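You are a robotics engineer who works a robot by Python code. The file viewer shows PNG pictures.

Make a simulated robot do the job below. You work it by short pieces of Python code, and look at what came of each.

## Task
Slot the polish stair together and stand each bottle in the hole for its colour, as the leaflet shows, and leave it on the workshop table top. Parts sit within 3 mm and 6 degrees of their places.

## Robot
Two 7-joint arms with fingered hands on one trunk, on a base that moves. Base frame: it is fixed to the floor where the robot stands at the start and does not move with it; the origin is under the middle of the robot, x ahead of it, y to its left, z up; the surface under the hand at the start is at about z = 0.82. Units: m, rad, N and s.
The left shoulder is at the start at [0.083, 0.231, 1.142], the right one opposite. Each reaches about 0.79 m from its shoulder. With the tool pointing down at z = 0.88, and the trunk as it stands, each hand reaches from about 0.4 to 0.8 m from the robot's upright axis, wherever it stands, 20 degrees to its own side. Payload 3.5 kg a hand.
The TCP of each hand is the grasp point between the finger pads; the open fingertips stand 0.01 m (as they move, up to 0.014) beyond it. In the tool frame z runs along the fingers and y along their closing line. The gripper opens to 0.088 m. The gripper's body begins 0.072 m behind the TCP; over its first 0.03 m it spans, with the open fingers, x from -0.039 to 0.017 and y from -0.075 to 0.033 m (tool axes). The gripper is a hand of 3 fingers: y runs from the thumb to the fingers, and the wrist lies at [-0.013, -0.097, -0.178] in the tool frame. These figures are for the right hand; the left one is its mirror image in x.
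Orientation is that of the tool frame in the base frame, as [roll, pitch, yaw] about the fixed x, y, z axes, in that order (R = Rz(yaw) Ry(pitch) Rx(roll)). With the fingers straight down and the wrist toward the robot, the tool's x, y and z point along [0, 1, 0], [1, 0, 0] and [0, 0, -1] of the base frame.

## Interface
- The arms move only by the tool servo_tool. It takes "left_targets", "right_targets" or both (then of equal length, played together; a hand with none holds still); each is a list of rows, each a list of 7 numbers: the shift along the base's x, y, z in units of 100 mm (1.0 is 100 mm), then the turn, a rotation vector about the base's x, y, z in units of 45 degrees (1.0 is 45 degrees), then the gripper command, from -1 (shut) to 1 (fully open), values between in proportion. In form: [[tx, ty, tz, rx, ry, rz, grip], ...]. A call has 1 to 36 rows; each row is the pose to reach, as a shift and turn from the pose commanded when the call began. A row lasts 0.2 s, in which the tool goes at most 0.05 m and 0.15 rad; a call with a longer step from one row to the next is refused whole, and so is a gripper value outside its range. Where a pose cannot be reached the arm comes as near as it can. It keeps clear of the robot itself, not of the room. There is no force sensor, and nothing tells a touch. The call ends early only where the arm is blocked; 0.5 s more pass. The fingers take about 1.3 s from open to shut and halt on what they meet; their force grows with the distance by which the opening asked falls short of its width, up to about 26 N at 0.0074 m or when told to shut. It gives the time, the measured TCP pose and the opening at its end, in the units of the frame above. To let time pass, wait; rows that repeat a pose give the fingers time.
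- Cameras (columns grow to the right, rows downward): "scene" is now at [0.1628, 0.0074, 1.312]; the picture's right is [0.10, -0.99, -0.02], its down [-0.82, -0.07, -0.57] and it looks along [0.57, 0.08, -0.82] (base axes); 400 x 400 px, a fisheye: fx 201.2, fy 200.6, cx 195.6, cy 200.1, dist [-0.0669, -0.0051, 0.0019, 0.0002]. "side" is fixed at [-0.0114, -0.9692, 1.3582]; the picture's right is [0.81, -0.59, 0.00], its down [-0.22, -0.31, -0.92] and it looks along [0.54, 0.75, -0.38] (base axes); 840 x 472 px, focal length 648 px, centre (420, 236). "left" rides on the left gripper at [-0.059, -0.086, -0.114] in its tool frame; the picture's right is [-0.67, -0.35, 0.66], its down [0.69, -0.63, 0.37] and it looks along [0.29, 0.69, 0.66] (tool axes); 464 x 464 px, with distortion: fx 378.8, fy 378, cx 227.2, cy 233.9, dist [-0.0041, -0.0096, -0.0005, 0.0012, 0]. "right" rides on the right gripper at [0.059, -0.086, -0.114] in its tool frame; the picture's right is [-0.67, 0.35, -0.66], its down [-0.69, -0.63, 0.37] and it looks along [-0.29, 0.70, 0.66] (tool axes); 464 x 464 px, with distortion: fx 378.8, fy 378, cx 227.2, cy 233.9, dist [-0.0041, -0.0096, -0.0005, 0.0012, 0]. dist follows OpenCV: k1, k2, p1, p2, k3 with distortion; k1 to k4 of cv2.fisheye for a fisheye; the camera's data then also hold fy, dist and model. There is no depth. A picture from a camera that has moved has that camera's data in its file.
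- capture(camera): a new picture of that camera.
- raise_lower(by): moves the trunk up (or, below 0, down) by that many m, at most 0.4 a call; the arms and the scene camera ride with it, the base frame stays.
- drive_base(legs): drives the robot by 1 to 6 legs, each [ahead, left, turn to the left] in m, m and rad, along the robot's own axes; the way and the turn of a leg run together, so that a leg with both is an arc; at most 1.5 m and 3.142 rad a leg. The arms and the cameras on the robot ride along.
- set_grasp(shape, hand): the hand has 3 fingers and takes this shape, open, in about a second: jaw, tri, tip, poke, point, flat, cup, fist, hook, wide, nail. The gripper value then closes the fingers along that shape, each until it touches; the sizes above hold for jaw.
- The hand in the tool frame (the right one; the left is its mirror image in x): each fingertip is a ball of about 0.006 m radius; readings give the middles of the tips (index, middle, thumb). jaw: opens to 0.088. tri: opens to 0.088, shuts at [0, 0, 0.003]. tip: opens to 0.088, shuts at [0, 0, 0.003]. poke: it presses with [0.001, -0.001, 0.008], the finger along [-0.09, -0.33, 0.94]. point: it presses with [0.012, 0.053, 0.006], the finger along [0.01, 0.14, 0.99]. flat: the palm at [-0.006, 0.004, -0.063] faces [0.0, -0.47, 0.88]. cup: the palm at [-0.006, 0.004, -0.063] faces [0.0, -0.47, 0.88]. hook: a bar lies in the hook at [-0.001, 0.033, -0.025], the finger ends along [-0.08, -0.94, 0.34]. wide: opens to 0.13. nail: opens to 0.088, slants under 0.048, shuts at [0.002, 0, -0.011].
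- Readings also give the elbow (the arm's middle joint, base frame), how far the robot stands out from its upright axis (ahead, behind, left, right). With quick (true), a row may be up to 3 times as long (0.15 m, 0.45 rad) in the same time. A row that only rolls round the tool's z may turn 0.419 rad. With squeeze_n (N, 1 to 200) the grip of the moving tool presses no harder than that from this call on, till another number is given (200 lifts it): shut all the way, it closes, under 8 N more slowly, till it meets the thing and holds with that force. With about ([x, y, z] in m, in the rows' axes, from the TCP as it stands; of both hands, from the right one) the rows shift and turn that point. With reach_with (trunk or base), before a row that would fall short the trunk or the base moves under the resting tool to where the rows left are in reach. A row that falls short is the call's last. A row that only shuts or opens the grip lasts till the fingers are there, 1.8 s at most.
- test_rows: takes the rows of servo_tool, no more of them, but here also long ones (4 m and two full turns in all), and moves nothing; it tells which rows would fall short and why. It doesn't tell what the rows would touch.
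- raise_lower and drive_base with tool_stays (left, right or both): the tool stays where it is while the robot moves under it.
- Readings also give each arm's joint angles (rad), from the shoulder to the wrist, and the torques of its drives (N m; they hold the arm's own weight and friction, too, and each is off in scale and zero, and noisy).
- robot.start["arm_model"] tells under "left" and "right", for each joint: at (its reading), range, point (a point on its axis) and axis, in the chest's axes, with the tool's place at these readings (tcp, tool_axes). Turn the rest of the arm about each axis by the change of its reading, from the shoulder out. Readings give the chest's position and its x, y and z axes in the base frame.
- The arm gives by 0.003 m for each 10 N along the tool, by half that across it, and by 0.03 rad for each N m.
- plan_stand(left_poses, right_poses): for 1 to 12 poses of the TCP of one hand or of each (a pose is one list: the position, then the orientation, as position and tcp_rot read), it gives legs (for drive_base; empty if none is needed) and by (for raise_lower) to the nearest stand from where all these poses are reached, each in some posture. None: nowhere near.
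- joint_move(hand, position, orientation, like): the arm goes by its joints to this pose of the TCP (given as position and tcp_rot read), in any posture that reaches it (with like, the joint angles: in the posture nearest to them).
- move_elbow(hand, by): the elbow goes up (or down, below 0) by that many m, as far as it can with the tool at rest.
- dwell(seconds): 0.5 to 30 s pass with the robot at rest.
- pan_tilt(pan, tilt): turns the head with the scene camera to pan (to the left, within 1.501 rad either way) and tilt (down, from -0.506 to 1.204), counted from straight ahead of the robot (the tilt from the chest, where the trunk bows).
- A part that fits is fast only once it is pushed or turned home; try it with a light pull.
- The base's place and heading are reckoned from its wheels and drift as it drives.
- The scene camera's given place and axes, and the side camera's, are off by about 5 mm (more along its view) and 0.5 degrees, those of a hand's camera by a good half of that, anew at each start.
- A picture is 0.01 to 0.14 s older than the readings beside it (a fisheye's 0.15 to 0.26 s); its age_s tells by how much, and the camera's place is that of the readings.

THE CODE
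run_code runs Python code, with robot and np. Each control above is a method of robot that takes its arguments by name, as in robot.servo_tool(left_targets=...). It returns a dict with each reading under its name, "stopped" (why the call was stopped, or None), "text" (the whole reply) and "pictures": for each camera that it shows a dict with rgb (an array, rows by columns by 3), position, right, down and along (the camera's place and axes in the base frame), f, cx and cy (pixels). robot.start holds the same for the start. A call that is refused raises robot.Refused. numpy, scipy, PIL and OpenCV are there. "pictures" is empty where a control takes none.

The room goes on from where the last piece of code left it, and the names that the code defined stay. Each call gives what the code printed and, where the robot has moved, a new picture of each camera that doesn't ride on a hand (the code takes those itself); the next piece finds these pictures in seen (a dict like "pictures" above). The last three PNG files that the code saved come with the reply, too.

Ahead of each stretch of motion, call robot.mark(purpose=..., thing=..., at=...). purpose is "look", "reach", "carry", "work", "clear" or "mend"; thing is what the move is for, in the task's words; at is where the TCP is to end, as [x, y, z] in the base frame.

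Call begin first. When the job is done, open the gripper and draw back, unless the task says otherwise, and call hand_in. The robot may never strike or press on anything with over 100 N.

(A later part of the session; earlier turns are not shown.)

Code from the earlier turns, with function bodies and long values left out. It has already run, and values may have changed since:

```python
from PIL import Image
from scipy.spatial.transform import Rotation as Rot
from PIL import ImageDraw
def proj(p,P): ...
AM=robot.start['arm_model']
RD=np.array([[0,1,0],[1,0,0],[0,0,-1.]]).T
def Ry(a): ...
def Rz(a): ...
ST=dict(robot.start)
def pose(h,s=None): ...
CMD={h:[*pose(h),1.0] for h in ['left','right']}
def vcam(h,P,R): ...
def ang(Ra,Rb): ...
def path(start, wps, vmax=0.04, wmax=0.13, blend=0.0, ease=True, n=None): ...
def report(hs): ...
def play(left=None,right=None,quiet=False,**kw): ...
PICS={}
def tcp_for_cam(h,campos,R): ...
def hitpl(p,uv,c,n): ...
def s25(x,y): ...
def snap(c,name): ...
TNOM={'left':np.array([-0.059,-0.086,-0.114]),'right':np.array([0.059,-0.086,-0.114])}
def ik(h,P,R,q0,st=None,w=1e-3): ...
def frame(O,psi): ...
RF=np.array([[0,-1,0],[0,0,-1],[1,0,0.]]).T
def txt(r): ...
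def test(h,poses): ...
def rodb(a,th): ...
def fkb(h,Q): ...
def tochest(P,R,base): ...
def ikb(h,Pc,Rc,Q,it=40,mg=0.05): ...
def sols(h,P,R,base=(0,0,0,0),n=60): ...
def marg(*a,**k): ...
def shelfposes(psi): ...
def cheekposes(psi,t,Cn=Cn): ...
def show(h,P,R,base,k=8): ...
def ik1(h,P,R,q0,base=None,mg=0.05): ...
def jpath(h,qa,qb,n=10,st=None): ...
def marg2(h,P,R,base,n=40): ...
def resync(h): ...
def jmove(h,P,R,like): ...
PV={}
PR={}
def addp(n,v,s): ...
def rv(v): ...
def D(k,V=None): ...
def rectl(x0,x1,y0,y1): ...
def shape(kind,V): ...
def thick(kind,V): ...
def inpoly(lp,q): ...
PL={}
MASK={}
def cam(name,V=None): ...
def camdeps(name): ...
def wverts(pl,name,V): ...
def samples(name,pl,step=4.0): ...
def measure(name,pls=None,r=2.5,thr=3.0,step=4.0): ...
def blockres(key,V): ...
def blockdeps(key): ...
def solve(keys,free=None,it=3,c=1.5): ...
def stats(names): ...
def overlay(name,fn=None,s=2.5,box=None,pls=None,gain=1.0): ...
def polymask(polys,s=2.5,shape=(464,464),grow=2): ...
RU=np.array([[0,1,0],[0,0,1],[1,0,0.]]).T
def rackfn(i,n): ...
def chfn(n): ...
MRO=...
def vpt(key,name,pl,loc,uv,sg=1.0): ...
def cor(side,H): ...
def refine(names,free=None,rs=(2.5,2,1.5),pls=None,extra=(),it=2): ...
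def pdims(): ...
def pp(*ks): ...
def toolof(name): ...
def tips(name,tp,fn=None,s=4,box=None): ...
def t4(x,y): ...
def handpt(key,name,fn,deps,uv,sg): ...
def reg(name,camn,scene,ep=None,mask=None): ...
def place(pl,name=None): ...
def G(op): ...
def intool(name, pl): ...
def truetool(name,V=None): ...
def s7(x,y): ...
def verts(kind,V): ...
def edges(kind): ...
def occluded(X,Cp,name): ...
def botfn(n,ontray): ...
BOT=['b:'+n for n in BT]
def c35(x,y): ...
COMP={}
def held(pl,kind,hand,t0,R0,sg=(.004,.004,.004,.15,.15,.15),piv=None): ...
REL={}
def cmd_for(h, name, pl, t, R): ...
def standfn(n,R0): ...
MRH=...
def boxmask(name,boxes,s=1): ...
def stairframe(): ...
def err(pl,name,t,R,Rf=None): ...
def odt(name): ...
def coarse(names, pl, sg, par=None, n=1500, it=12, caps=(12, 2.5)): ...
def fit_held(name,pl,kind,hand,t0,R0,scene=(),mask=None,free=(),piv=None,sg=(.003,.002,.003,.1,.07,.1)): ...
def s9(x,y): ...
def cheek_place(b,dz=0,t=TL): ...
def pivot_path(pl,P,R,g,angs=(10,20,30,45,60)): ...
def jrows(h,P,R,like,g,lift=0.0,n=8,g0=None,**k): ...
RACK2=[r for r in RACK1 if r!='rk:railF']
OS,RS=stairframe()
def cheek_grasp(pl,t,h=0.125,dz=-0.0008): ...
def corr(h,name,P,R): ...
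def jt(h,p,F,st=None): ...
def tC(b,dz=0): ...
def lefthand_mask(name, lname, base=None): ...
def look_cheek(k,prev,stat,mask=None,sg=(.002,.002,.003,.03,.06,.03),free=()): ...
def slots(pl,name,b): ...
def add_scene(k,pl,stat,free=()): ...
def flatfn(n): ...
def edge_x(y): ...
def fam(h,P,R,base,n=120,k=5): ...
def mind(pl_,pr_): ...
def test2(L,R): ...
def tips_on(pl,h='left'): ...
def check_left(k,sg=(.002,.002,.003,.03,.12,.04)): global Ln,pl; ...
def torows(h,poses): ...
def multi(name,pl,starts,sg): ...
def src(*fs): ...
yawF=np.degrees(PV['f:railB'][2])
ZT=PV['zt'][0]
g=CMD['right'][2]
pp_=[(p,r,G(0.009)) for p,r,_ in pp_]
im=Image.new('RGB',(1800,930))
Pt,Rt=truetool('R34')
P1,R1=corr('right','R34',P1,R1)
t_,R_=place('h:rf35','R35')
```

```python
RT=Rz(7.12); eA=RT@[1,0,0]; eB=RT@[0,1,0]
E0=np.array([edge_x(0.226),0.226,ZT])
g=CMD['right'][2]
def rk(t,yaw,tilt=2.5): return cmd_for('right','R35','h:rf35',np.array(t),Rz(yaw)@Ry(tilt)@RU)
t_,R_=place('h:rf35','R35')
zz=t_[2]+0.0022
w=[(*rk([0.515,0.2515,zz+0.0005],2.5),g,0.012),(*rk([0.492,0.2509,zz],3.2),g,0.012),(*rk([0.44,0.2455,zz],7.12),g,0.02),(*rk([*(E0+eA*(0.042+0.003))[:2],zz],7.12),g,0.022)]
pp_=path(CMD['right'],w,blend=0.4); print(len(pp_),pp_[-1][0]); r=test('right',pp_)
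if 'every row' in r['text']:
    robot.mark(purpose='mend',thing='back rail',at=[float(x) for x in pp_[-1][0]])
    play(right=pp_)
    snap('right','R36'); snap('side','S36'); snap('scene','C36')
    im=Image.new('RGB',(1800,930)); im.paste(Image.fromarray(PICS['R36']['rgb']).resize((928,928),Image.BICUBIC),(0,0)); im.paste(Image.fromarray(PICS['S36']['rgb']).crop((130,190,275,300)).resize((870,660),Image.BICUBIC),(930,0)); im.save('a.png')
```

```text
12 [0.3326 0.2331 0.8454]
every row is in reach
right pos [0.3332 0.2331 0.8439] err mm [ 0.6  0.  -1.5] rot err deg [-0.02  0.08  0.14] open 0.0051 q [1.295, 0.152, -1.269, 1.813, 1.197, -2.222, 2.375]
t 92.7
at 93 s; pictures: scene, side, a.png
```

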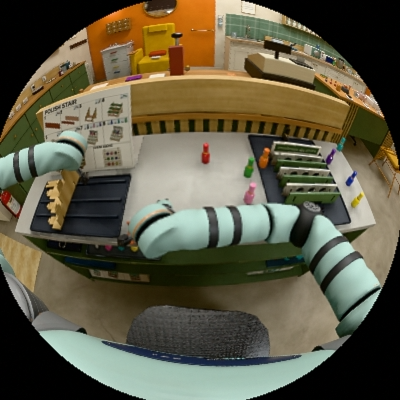

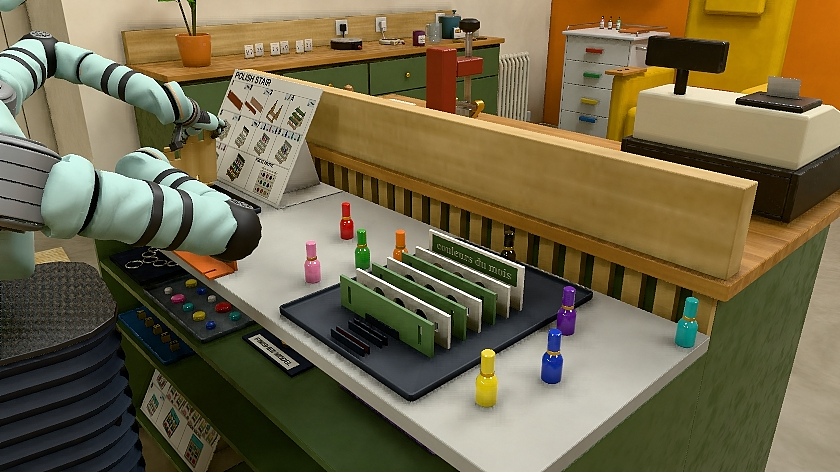

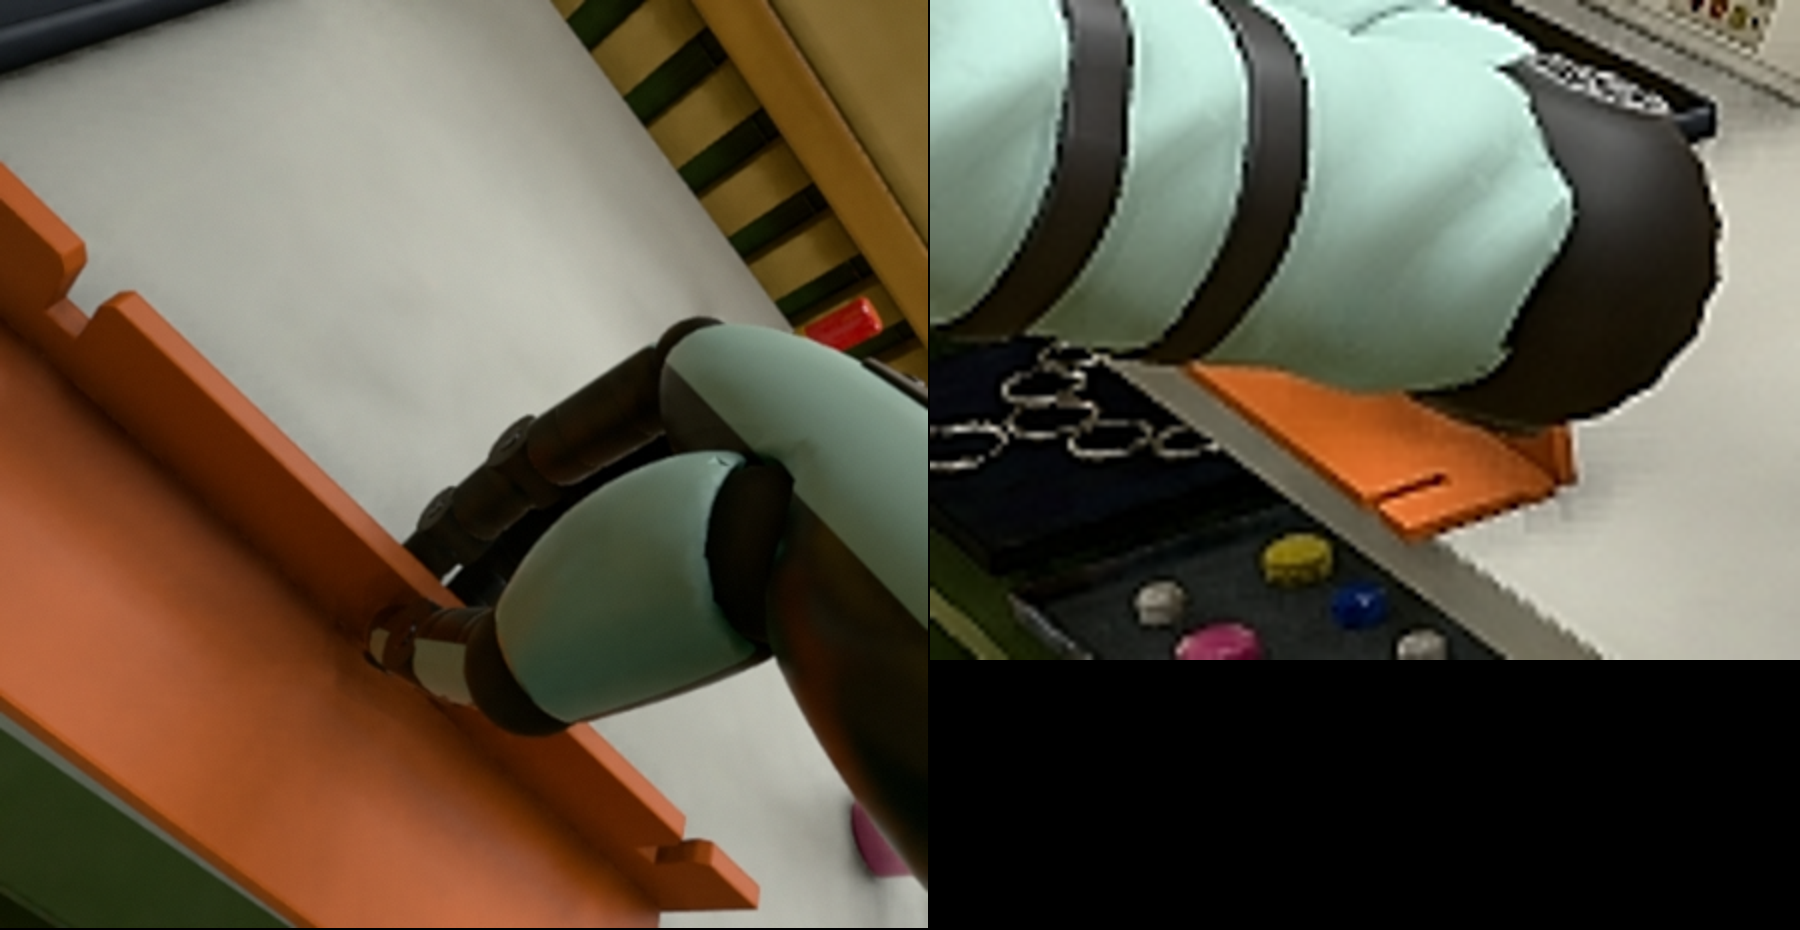

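```python
addp('f:railB2',np.array([*(E0+eA*0.043)[:2],np.radians(7.1)]),(.01,.01,.05)); PL['f:railB2']=('railB',flatfn('f:railB2'),lambda name:['f:railB2','zt'])
fit_held('R36','h:rf36','railF','right',*REL['h:rf35'](PV),[],MRH)
reg('R36','right',['h:rf36','f:railB2'],None,MRH)
reg('S36','side',['f:railB2','h:rf36']+BOT); COMP['S36']={'right':'R36'}; MASK['S36']=polymask([[(0,140),(262,140),(262,250),(235,262),(205,258),(170,251),(0,240)]],s=1,shape=(472,840))
print(coarse(['R36','S36'],'f:railB2',(.003,.003,.02)))
refine(['R36','S36'],free=lambda n:n in('f:railB2','h:rf36','pic:R36'),rs=(3,2,1.5)); e=PV['f:railB2']; print(e,np.degrees(e[2]))
t_,R_=place('h:rf36','R36'); print(t_, np.degrees(Rot.from_matrix(R_@RU.T).as_rotvec()).round(2)); tips_on('h:rf36','right')
print('overhang mm',(0.05-(np.array([e[0],e[1],ZT])-E0)@eA)*1e3)
c=cam('S36'); im2=overlay('S36',s=8,box=(150,230,258,310)); d=ImageDraw.Draw(im2)
for y in np.arange(0.0,0.36,0.01):
    u=(proj(c,np.array([edge_x(y),y,ZT]))-[150,230]+.5)*8-.5; d.ellipse([u[0]-1.5,u[1]-1.5,u[0]+1.5,u[1]+1.5],fill=(255,0,0))
im=Image.new('RGB',(1800,930)); im.paste(overlay('R36',s=2),(0,0)); im.paste(im2,(930,0)); im.save('a.png')
```

```text
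coarse 0.19
R36 n 254 med px 0.25 in1 0.93 pic mm [0. 0. 0.] deg [0. 0. 0.]
h:rf36 mm [ 0.04 -0.77  0.81] deg [-2.99 -0.63  0.99]
0.2764081863737844
R36 n 312 med px 0.26 in1 0.88 pic mm [-0.02 -0.22 -0.8 ] deg [ 0.03  0.02 -0.01]
S36 n 137 med px 0.19 in1 0.98 pic mm [0. 0. 0.] deg [0. 0. 0.]
[0.3307 0.2322 0.1144] 6.555473977410382
[0.3347 0.231  0.8247] [-0.38 -0.36  6.24]
tips in part frame [[6.0, 18.0, 6.1], [-8.0, 18.6, 7.0], [1.5, 18.4, -7.3]]
overhang mm 7.5940382477206265
at 93 s; pictures: a.png
```

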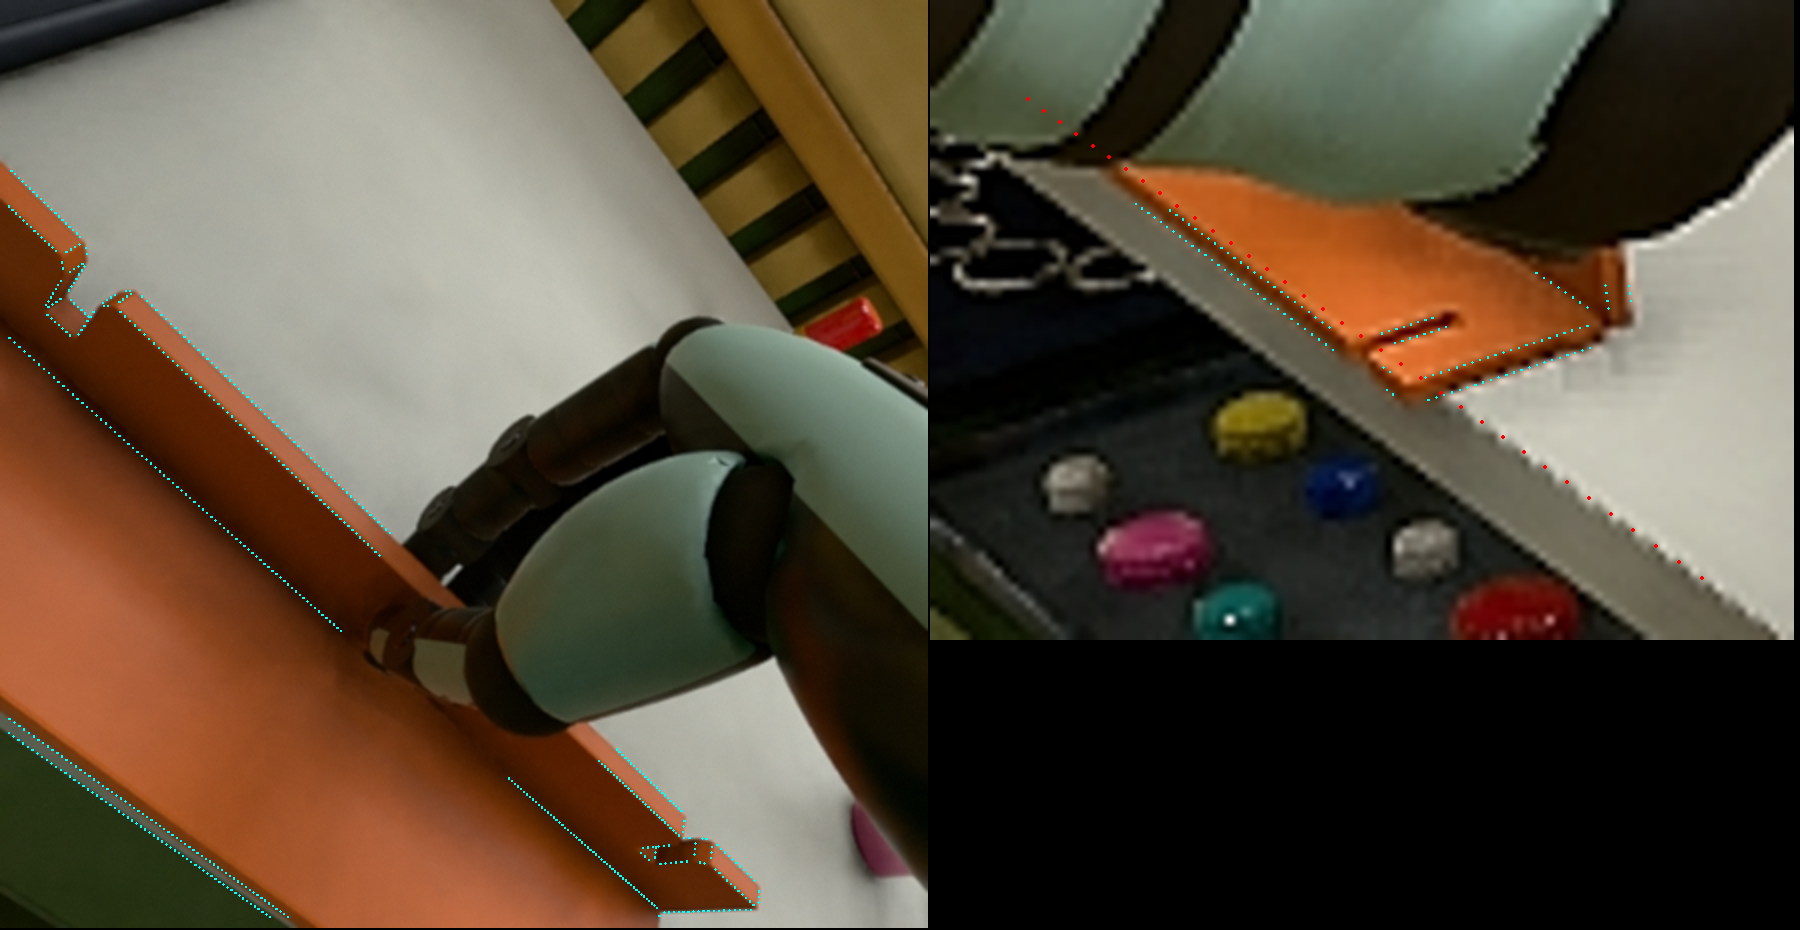

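```python
P0,R0_,g=CMD['right']
Pa=P0-eA*0.011; Ra=Rz(0.6)@R0_
Pb,Rb=cmd_for('right','R36','h:rf36',np.array([0.363,0.2424,0.8218]),RS@RU)
print(Pb,np.degrees(Rot.from_matrix(Rb@RD.T).as_rotvec()))
p1=path(CMD['right'],[(Pa,Ra,g)],n=3)
p2=path((Pa,Ra,g),[(Pa+eA*0.012+[0,0,0.002],Ra,g,0.012),(Pb+[0,0,0.005],Rb,g,0.02),(Pb,Rb,g,0.003)],blend=0.3)
robot.mark(purpose='mend',thing='back rail and front rail',at=[float(x) for x in Pb])
play(right=p1+p2)
snap('right','R37'); snap('side','S37')
fit_held('R37','h:rf37','railF','right',*REL['h:rf36'](PV),[],MRH)
PV['f:railB2'][:2]-=eA[:2]*0.011; PR['f:railB2']=(PV['f:railB2'].copy(),PR['f:railB2'][1])
reg('R37','right',['h:rf37','f:railB2'],None,MRH)
reg('S37','side',['f:railB2','h:rf37']+BOT); COMP['S37']={'right':'R37'}; MASK['S37']=MASK['S36']
refine(['R37','S37'],free=lambda n:n in('f:railB2','h:rf37','pic:R37'),rs=(3,2,1.5)); e=PV['f:railB2']; print(e,np.degrees(e[2]))
t_,R_=place('h:rf37','R37'); print(t_, np.degrees(Rot.from_matrix(R_@RU.T).as_rotvec()).round(2)); tips_on('h:rf37','right')
print('overhang mm',(0.05-(np.array([e[0],e[1],ZT])-E0)@eA)*1e3)
im=Image.new('RGB',(1800,930)); im.paste(overlay('R37',s=2),(0,0)); im.paste(overlay('S37',s=8,box=(150,220,258,310)),(930,0)); im.save('a.png')
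```

```text
[0.3612 0.2444 0.8425] [ 0.4631 -2.5678  4.657 ]
right pos [0.3606 0.2448 0.8416] err mm [-0.6  0.4 -0.9] rot err deg [-0.15  0.19  0.33] open 0.0054 q [1.318, 0.122, -1.243, 1.681, 1.148, -2.121, 2.283]
t 95.0
coarse 0.12
R37 n 287 med px 0.29 in1 0.99 pic mm [0. 0. 0.] deg [0. 0. 0.]
h:rf37 mm [ 0.25  0.05 -0.16] deg [ 0.46  0.35 -1.27]
R37 n 349 med px 0.25 in1 0.99 pic mm [-0.25  0.12 -0.42] deg [ 0.02  0.   -0.01]
S37 n 143 med px 0.18 in1 0.95 pic mm [0. 0. 0.] deg [0. 0. 0.]
[0.32   0.2318 0.1194] 6.841880829500851
[0.3615 0.2441 0.8207] [-0.    0.45  5.79]
tips in part frame [[5.3, 18.0, 6.1], [-8.4, 18.6, 6.8], [1.4, 18.2, -7.3]]
overhang mm 18.26623723202477
at 95 s; pictures: scene, side, a.png
```

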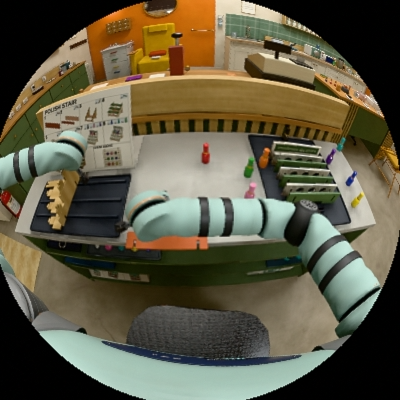

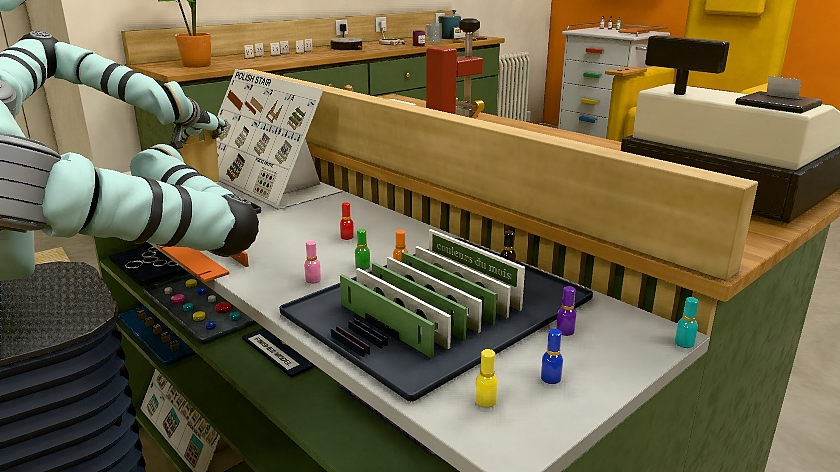

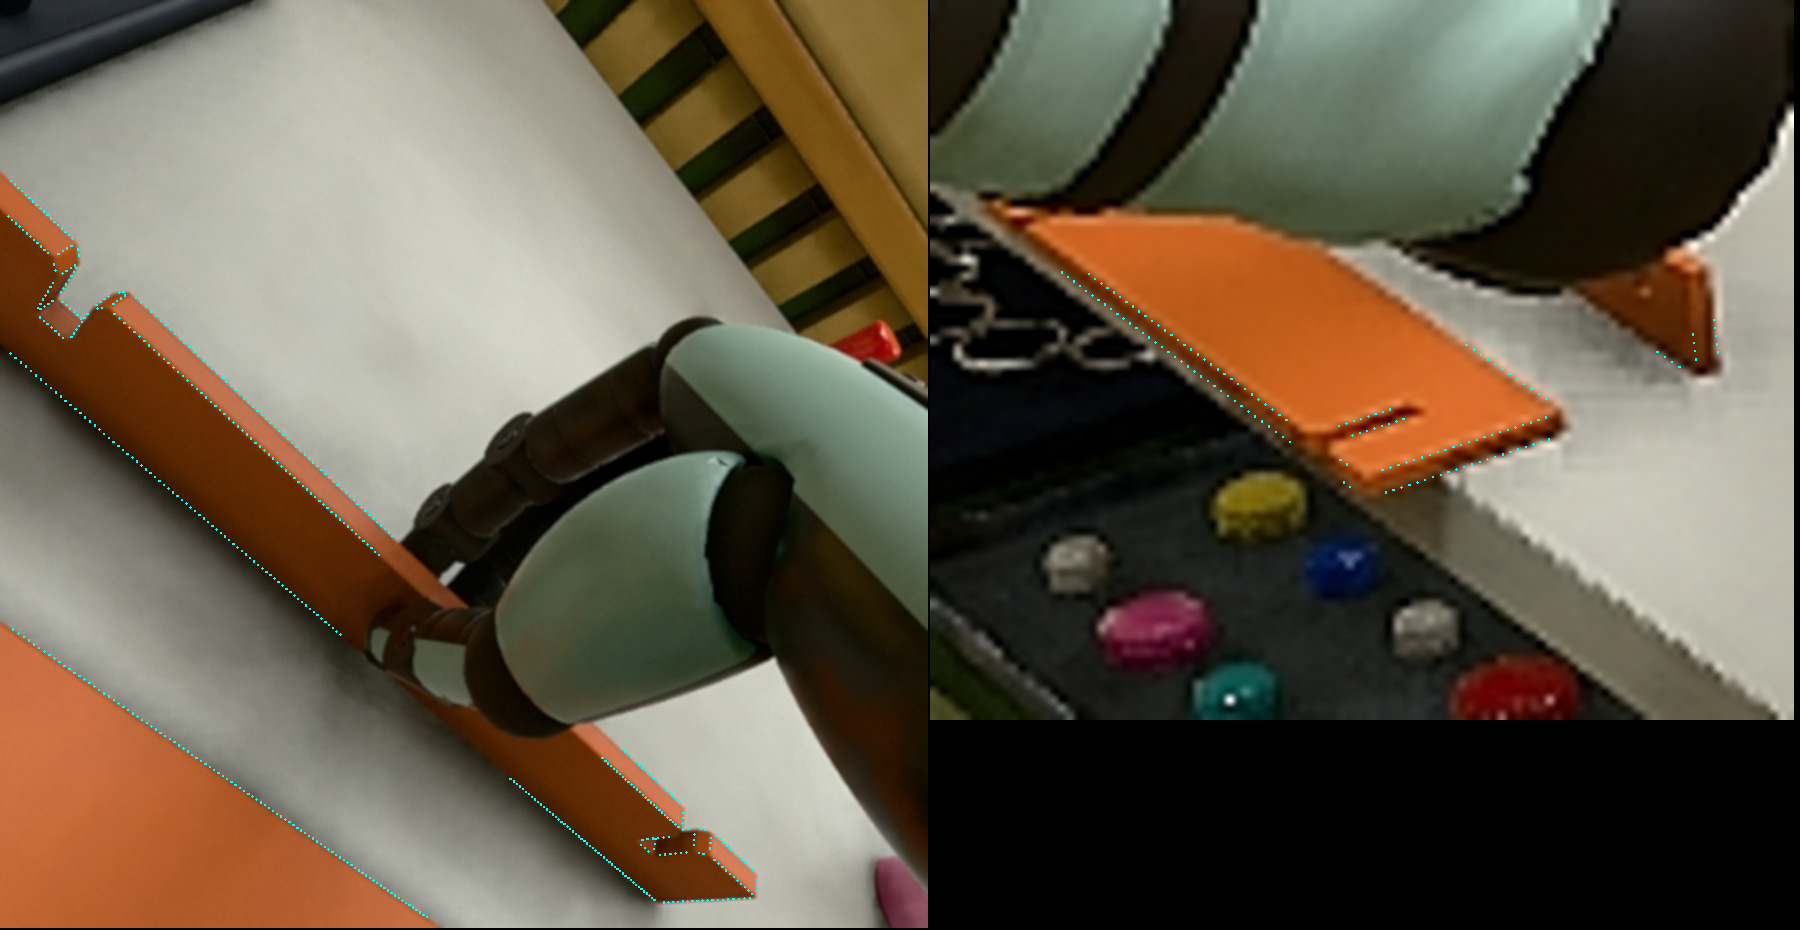

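```python
P0,R0_,g=CMD['right']
e=PV['f:railB2']; Rr=Rz(np.degrees(e[2])); Tt=np.array([e[0],e[1],ZT+0.003])-Rr@[0.05,0,0]
Pg=Tt+Rr@[0.006,0.001,0.0003]; Rg=Rr@RF
Ppre=Pg-Rr@[0.03,0,0]
rel_=[(P0,R0_,G(0.009)),(P0+[0,0,0.001],R0_,G(0.017)),(P0+[0,0,0.008],R0_,G(0.024))]
Rm=Rr@Ry(-60)@RD; print(np.round(Rr@Ry(-90)@RD-Rg,3))
```

```text
[[-0.238  0.     0.   ]
 [ 1.986  0.     0.   ]
 [ 0.     2.    -0.   ]]
at 95 s; pictures: none, as the robot has not moved
```

```python
def jseq(h,A,qa,B,qb,n,g0,g1,off=lambda s:np.zeros(3)):
    qa,_=ik1(h,A[0],A[1],qa); qb,e=ik1(h,B[0],B[1],qb); assert e<1e-3,e
    jp=jpath(h,qa,qb,n); d0=A[0]-jp[0][0]; d1=B[0]-jp[-1][0]
    return [(p+d0*(1-i/n)+d1*i/n+off(i/n),r,g0+(g1-g0)*i/n) for i,(p,r) in enumerate(jp)][1:-1]+[(np.array(B[0]),B[1],g1)],qa,qb
Pup=P0+[-0.01,0,0.04]
wp,qa,qb=jseq('right',(Pup,R0_),ST['right_joint angles'],(Ppre+[0,0,0.015],Rg),[1.5,0.1,-1.8,2.1,1.0,-2.2,-0.3],8,G(0.024),G(0.022))
print(qa.round(2),qb.round(2))
for p,r,_ in wp: print(p.round(3),r[:,2].round(2),r[:,1].round(2),'wrist',(p+r@[-.013,-.097,-.178]).round(3),'cam',(p+r@TNOM['right']).round(3))
pp_=rel_+path(rel_[-1],[(Pup,R0_,G(0.024))]+wp+[(Ppre,Rg,G(0.022))],wmax=0.145,blend=0.5); print(len(pp_)); r=test('right',pp_)
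```

```text
[ 1.35  0.12 -1.17  1.75  1.29 -2.28  2.37] [ 1.27 -0.08 -1.7   1.9   1.34 -2.74  0.05]
[0.332 0.233 0.865] [ 0.12 -0.24 -0.96] [0.93 0.37 0.02] wrist [0.226 0.227 1.038] cam [0.218 0.281 0.958]
[0.316 0.221 0.853] [ 0.25 -0.44 -0.87] [ 0.79  0.61 -0.09] wrist [0.203 0.231 1.021] cam [0.187 0.257 0.93 ]
[0.304 0.212 0.845] [ 0.42 -0.56 -0.72] [ 0.59  0.77 -0.25] wrist [0.181 0.233 1.005] cam [0.164 0.228 0.91 ]
[0.293 0.205 0.841] [ 0.61 -0.59 -0.53] [ 0.38  0.8  -0.46] wrist [0.158 0.233 0.99 ] cam [0.15  0.199 0.899]
[0.284 0.203 0.84 ] [ 0.78 -0.52 -0.35] [ 0.19  0.73 -0.66] wrist [0.135 0.231 0.975] cam [0.144 0.174 0.898]
[0.274 0.206 0.84 ] [ 0.91 -0.36 -0.19] [ 0.04  0.54 -0.84] wrist [0.112 0.228 0.962] cam [0.142 0.156 0.904]
[0.262 0.214 0.841] [ 0.99 -0.14 -0.06] [-0.02  0.29 -0.96] wrist [0.09  0.223 0.949] cam [0.142 0.149 0.914]
[0.246 0.224 0.84 ] [0.99 0.12 0.  ] [ 0.  0. -1.] wrist [0.068 0.216 0.937] cam [0.14  0.152 0.926]
28
every row is in reach
at 95 s; pictures: scene, side
```

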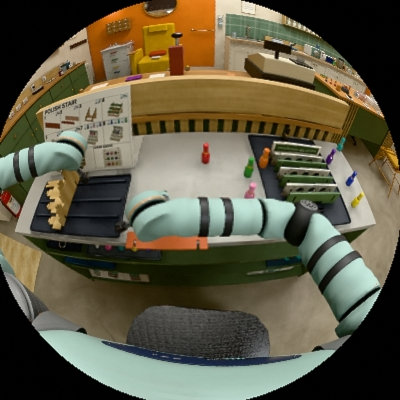

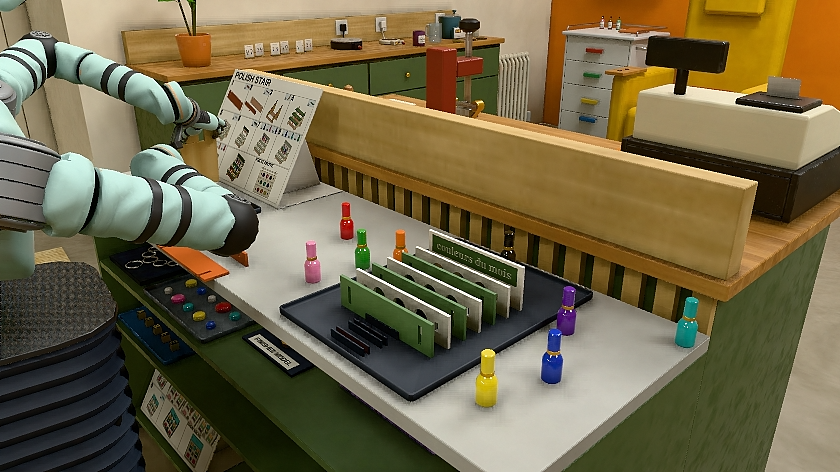

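```python
print(np.round(AM['right']['range'],2).tolist())
Ppre=Pg-Rr@[0.024,0,0]
wp,qa,qb=jseq('right',(Pup,R0_),ST['right_joint angles'],(Ppre+[0,0,0.015],Rg),[1.5,0.1,-1.8,2.1,1.0,-2.2,-0.3],8,G(0.024),G(0.022),off=lambda s:np.array([-0.008*np.sin(np.pi*s**2),0,0.036*np.sin(np.pi*s**1.3)]))
pp_=rel_+path(rel_[-1],[(Pup,R0_,G(0.024))]+wp+[(Ppre,Rg,G(0.022))],wmax=0.145,blend=0.5)
HP=np.array([[0.005,0.017,0.003],[-0.009,0.017,0.003],[0,-0.017,0.003],[0.005,0.036,-0.025],[-0.016,0.036,-0.025],[0,-0.03,-0.03],[0,0.04,-0.06]])
def dflat(X):
    l=(X-Tt)@Rr; d=np.maximum(0,np.abs(l-[0.025,0,0])-[0.025,0.11,0.003]); return np.linalg.norm(d,axis=1).min()
print([round((dflat(p+HP@r.T)-0.007)*1e3) for p,r,_ in pp_])
r=test('right',pp_)
if 'every row' in r['text']:
    robot.mark(purpose='mend',thing='back rail',at=[float(x) for x in Ppre])
    play(right=pp_)
    snap('right','R38'); snap('side','S38'); snap('scene','C38')
    im=Image.new('RGB',(1800,930)); im.paste(Image.fromarray(PICS['R38']['rgb']).resize((928,928),Image.BICUBIC),(0,0)); im.paste(Image.fromarray(PICS['S38']['rgb']).crop((110,190,275,310)).resize((870,633),Image.BICUBIC),(930,0)); im.save('a.png')
```

```text
[[-1.15, 2.97], [-0.4, 2.57], [-2.57, 2.57], [0.03, 2.51], [-2.86, 2.86], [-2.86, 2.86], [-3.0, 3.0]]
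[21, 21, 25, 32, 44, 40, 37, 36, 36, 32, 31, 30, 30, 30, 30, 29, 28, 27, 23, 20, 20, 16, 12, 9, 6, 5, 8, 13]
every row is in reach
right pos [0.2535 0.2229 0.825 ] err mm [ 1.1 -1.7  0.5] rot err deg [-0.    0.01  0.14] open 0.0238 q [1.276, -0.079, -1.733, 1.871, 1.257, -2.635, -0.019]
t 101.1
at 101 s; pictures: scene, side, a.png
```

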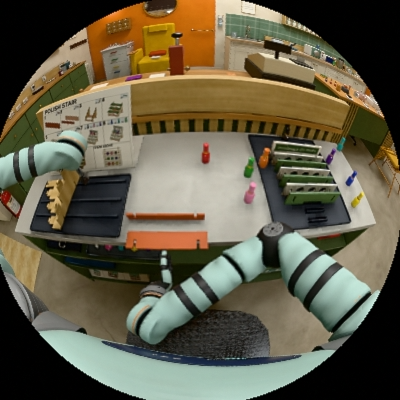

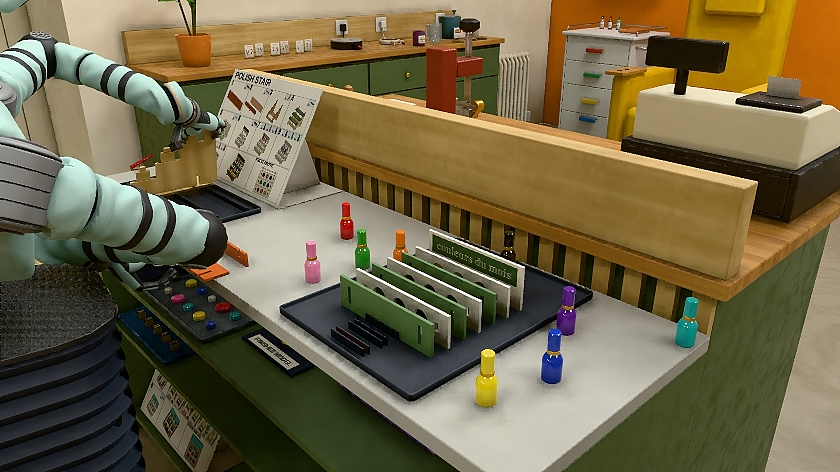

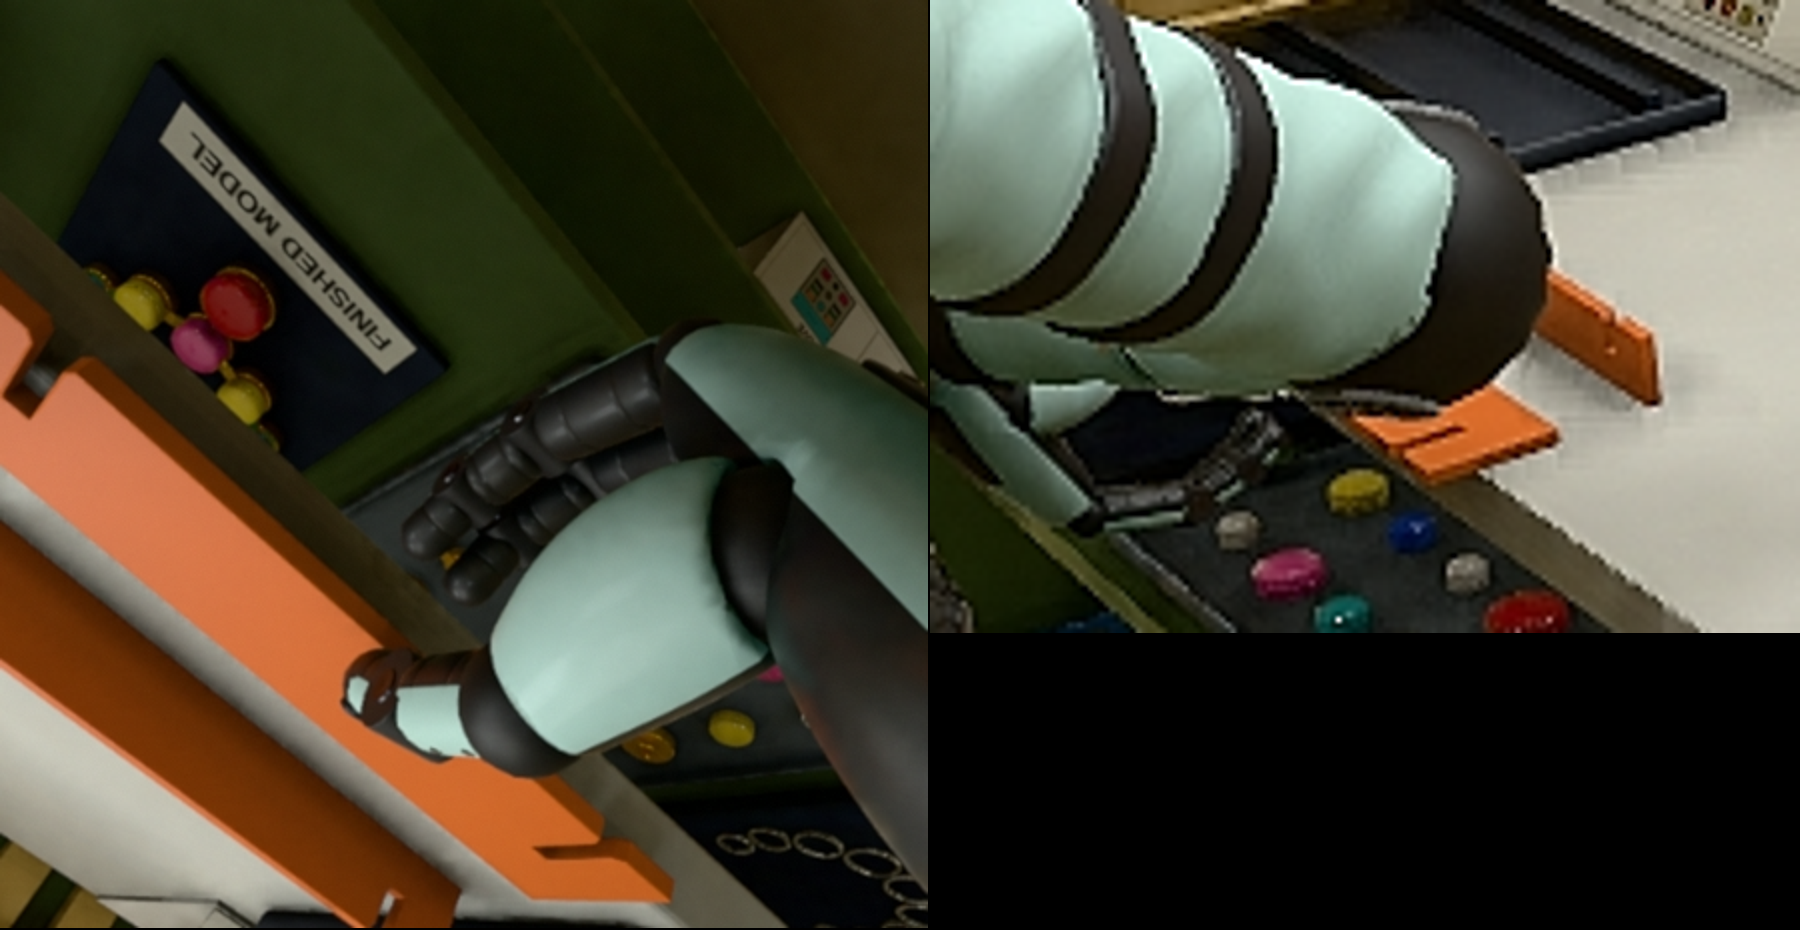

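```python
addp('t:railF2',np.array([0.3615,0.2441,np.radians(5.8)]),(.01,.01,.1)); PL['t:railF2']=('railF',standfn('t:railF2',RU),lambda name:['t:railF2','zt'])
reg('R38','right',['t:railF2','f:railB2'],None,MRO)
reg('S38','side',['t:railF2','f:railB2']+BOT); MASK['S38']=polymask([[(0,140),(229,200),(229,250),(210,267),(180,268),(180,295),(0,300)]],s=1,shape=(472,840))
reg('C38','scene',['t:railF2','f:railB2']+RACK2[:2])
refine(['R38','S38','C38'],free=lambda n:n in('f:railB2','t:railF2','pic:R38','pic:C38'),rs=(4,3,2,1.5))
for k in('f:railB2','t:railF2'): print(k,PV[k],np.degrees(PV[k][2]))
e=PV['f:railB2']; print('overhang mm',(0.05-(np.array([e[0],e[1],ZT])-E0)@eA)*1e3); print(truetool('R38')[0],CMD['right'][0])
im=Image.new('RGB',(1800,930)); im.paste(overlay('R38',s=2),(0,0)); im.paste(overlay('S38',s=8,box=(160,230,268,290)),(930,0)); im.paste(overlay('C38',s=8,box=(115,205,223,260)),(930,480)); im.save('a.png')
```

```text
R38 n 433 med px 0.15 in1 0.98 pic mm [-0.79  0.42 -0.77] deg [0.06 0.08 0.  ]
S38 n 140 med px 0.18 in1 0.96 pic mm [0. 0. 0.] deg [0. 0. 0.]
C38 n 191 med px 0.35 in1 0.88 pic mm [ 0.03 -0.26 -0.32] deg [-0.03 -0.01  0.01]
f:railB2 [0.3198 0.232  0.1185] 6.789270569058418
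t:railF2 [0.3604 0.2426 0.1066] 6.1075307982311875
overhang mm 18.465355795194682
[0.2533 0.2221 0.8255] [0.2524 0.2246 0.8245]
at 101 s; pictures: a.png
```

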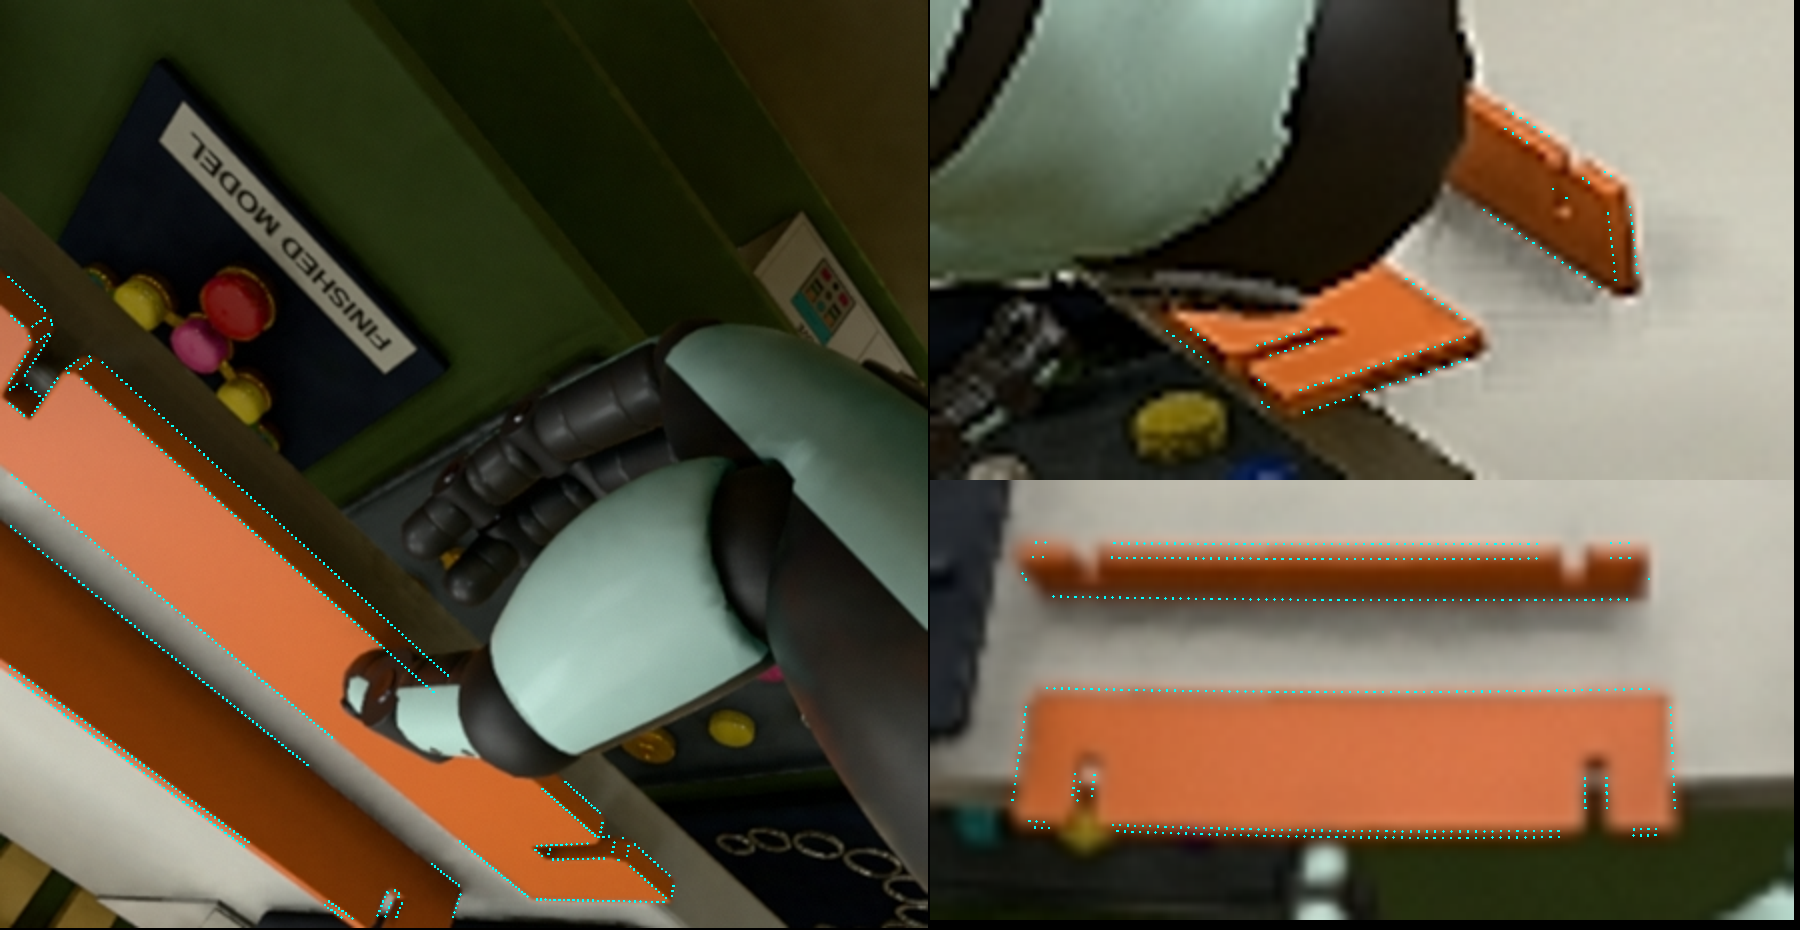

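```python
e=PV['f:railB2']; Rr=Rz(np.degrees(e[2])); Tt=np.array([e[0],e[1],ZT+0.003])-Rr@[0.05,0,0]
Pg,Rg=corr('right','R38',Tt+Rr@[0.0063,-0.001,0.0006],Rr@RF); print(Pg)
pp_=path(CMD['right'],[(Pg,Rg,G(0.014))],n=4)+[(Pg,Rg,G(0.0032))]
robot.mark(purpose='mend',thing='back rail',at=[float(x) for x in Pg])
play(right=pp_)
snap('right','R39'); print(ST['right_fingertips'])
RIN=np.array([[1,0,0],[0,0,1.],[0,-1,0]])
fit_held('R39','h:rb39','railB','right',np.array([-0.001,0,0.0437]),RIN,[],MRH); tips_on('h:rb39','right')
overlay('R39','a.png',s=2)
```

```text
[0.2756 0.2284 0.8239]
right pos [0.2758 0.2277 0.822 ] err mm [ 0.2 -0.7 -1.9] rot err deg [ 0.05 -0.14  0.32] open 0.0099 q [1.239, -0.044, -1.684, 1.829, 1.091, -2.492, -0.216]
t 102.9
[[0.0116, 0.0071, 0.0007], [-0.0093, 0.0081, 0.0009], [0.0025, -0.0052, 0.0005]]
coarse 0.13
R39 n 332 med px 0.17 in1 0.99 pic mm [0. 0. 0.] deg [0. 0. 0.]
h:rb39 mm [ 3.17  1.87 -0.7 ] deg [ 9.89 -0.15 -0.03]
tips in part frame [[9.4, 43.2, 5.4], [-11.5, 43.2, 6.4], [0.3, 41.3, -6.8]]
at 103 s; pictures: scene, side, a.png
```

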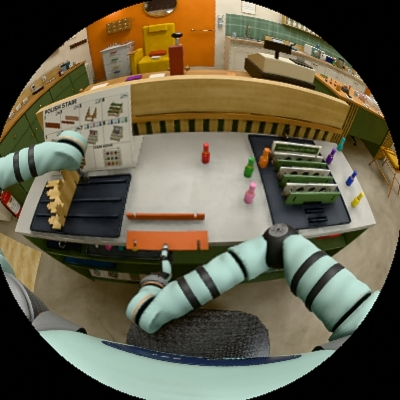

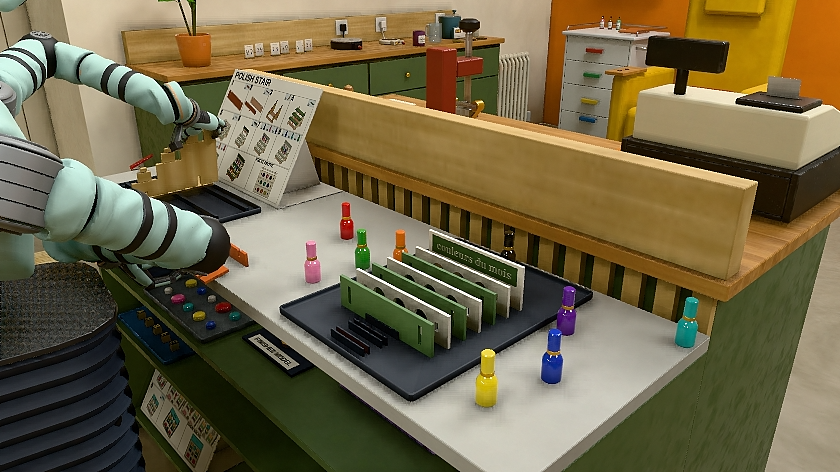

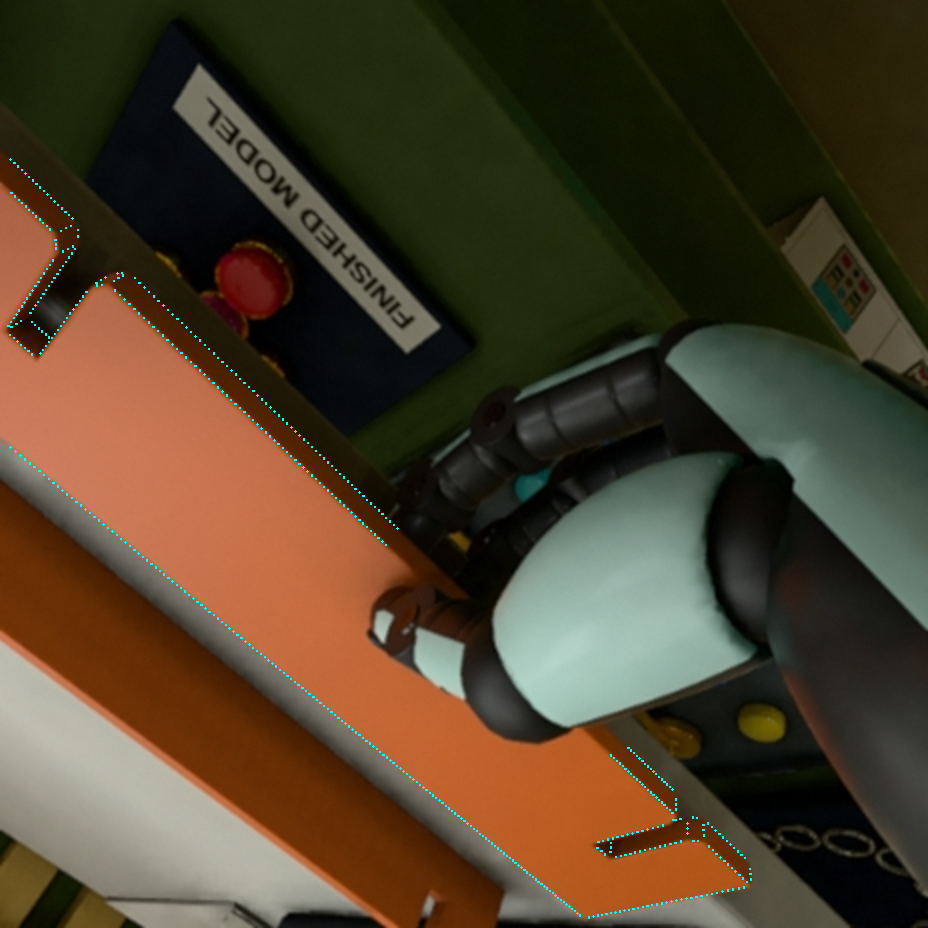

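```python
P0,R0_,g=CMD['right']
Pl=P0+[0.022,0.0,0.06]
pp_=path(CMD['right'],[(P0+[0.004,0,0.012],R0_,g,0.008),(Pl,R0_,g,0.025)],blend=0.4)
robot.mark(purpose='mend',thing='back rail',at=[float(x) for x in Pl])
play(right=pp_)
snap('right','R40'); print(ST['right_fingertips'])
fit_held('R40','h:rb40','railB','right',*REL['h:rb39'](PV),[],MRH); tips_on('h:rb40','right'); print(REL['h:rb40'](PV))
overlay('R40','a.png',s=2)
```

```text
right pos [0.2965 0.2286 0.885 ] err mm [-1.1  0.2  1.1] rot err deg [-0.07 -0.15  0.32] open 0.0083 q [1.227, -0.01, -1.477, 1.922, 1.211, -2.676, -0.284]
t 104.5
[[0.0051, 0.0084, 0.0013], [-0.0084, 0.0091, 0.0014], [0.0, -0.0047, -0.0004]]
coarse 0.15
R40 n 321 med px 0.18 in1 0.99 pic mm [0. 0. 0.] deg [0. 0. 0.]
h:rb40 mm [-3.07  0.46  0.19] deg [-2.9  -4.03  1.25]
tips in part frame [[6.2, 43.1, 6.0], [-7.2, 42.2, 7.2], [0.7, 42.8, -7.0]]
(array([-0.0039, -0.003 ,  0.0428]), array([[ 0.9971,  0.0691, -0.0316],
       [ 0.0229,  0.1225,  0.9922],
       [ 0.0724, -0.9901,  0.1206]]))
at 104 s; pictures: scene, side, a.png
```

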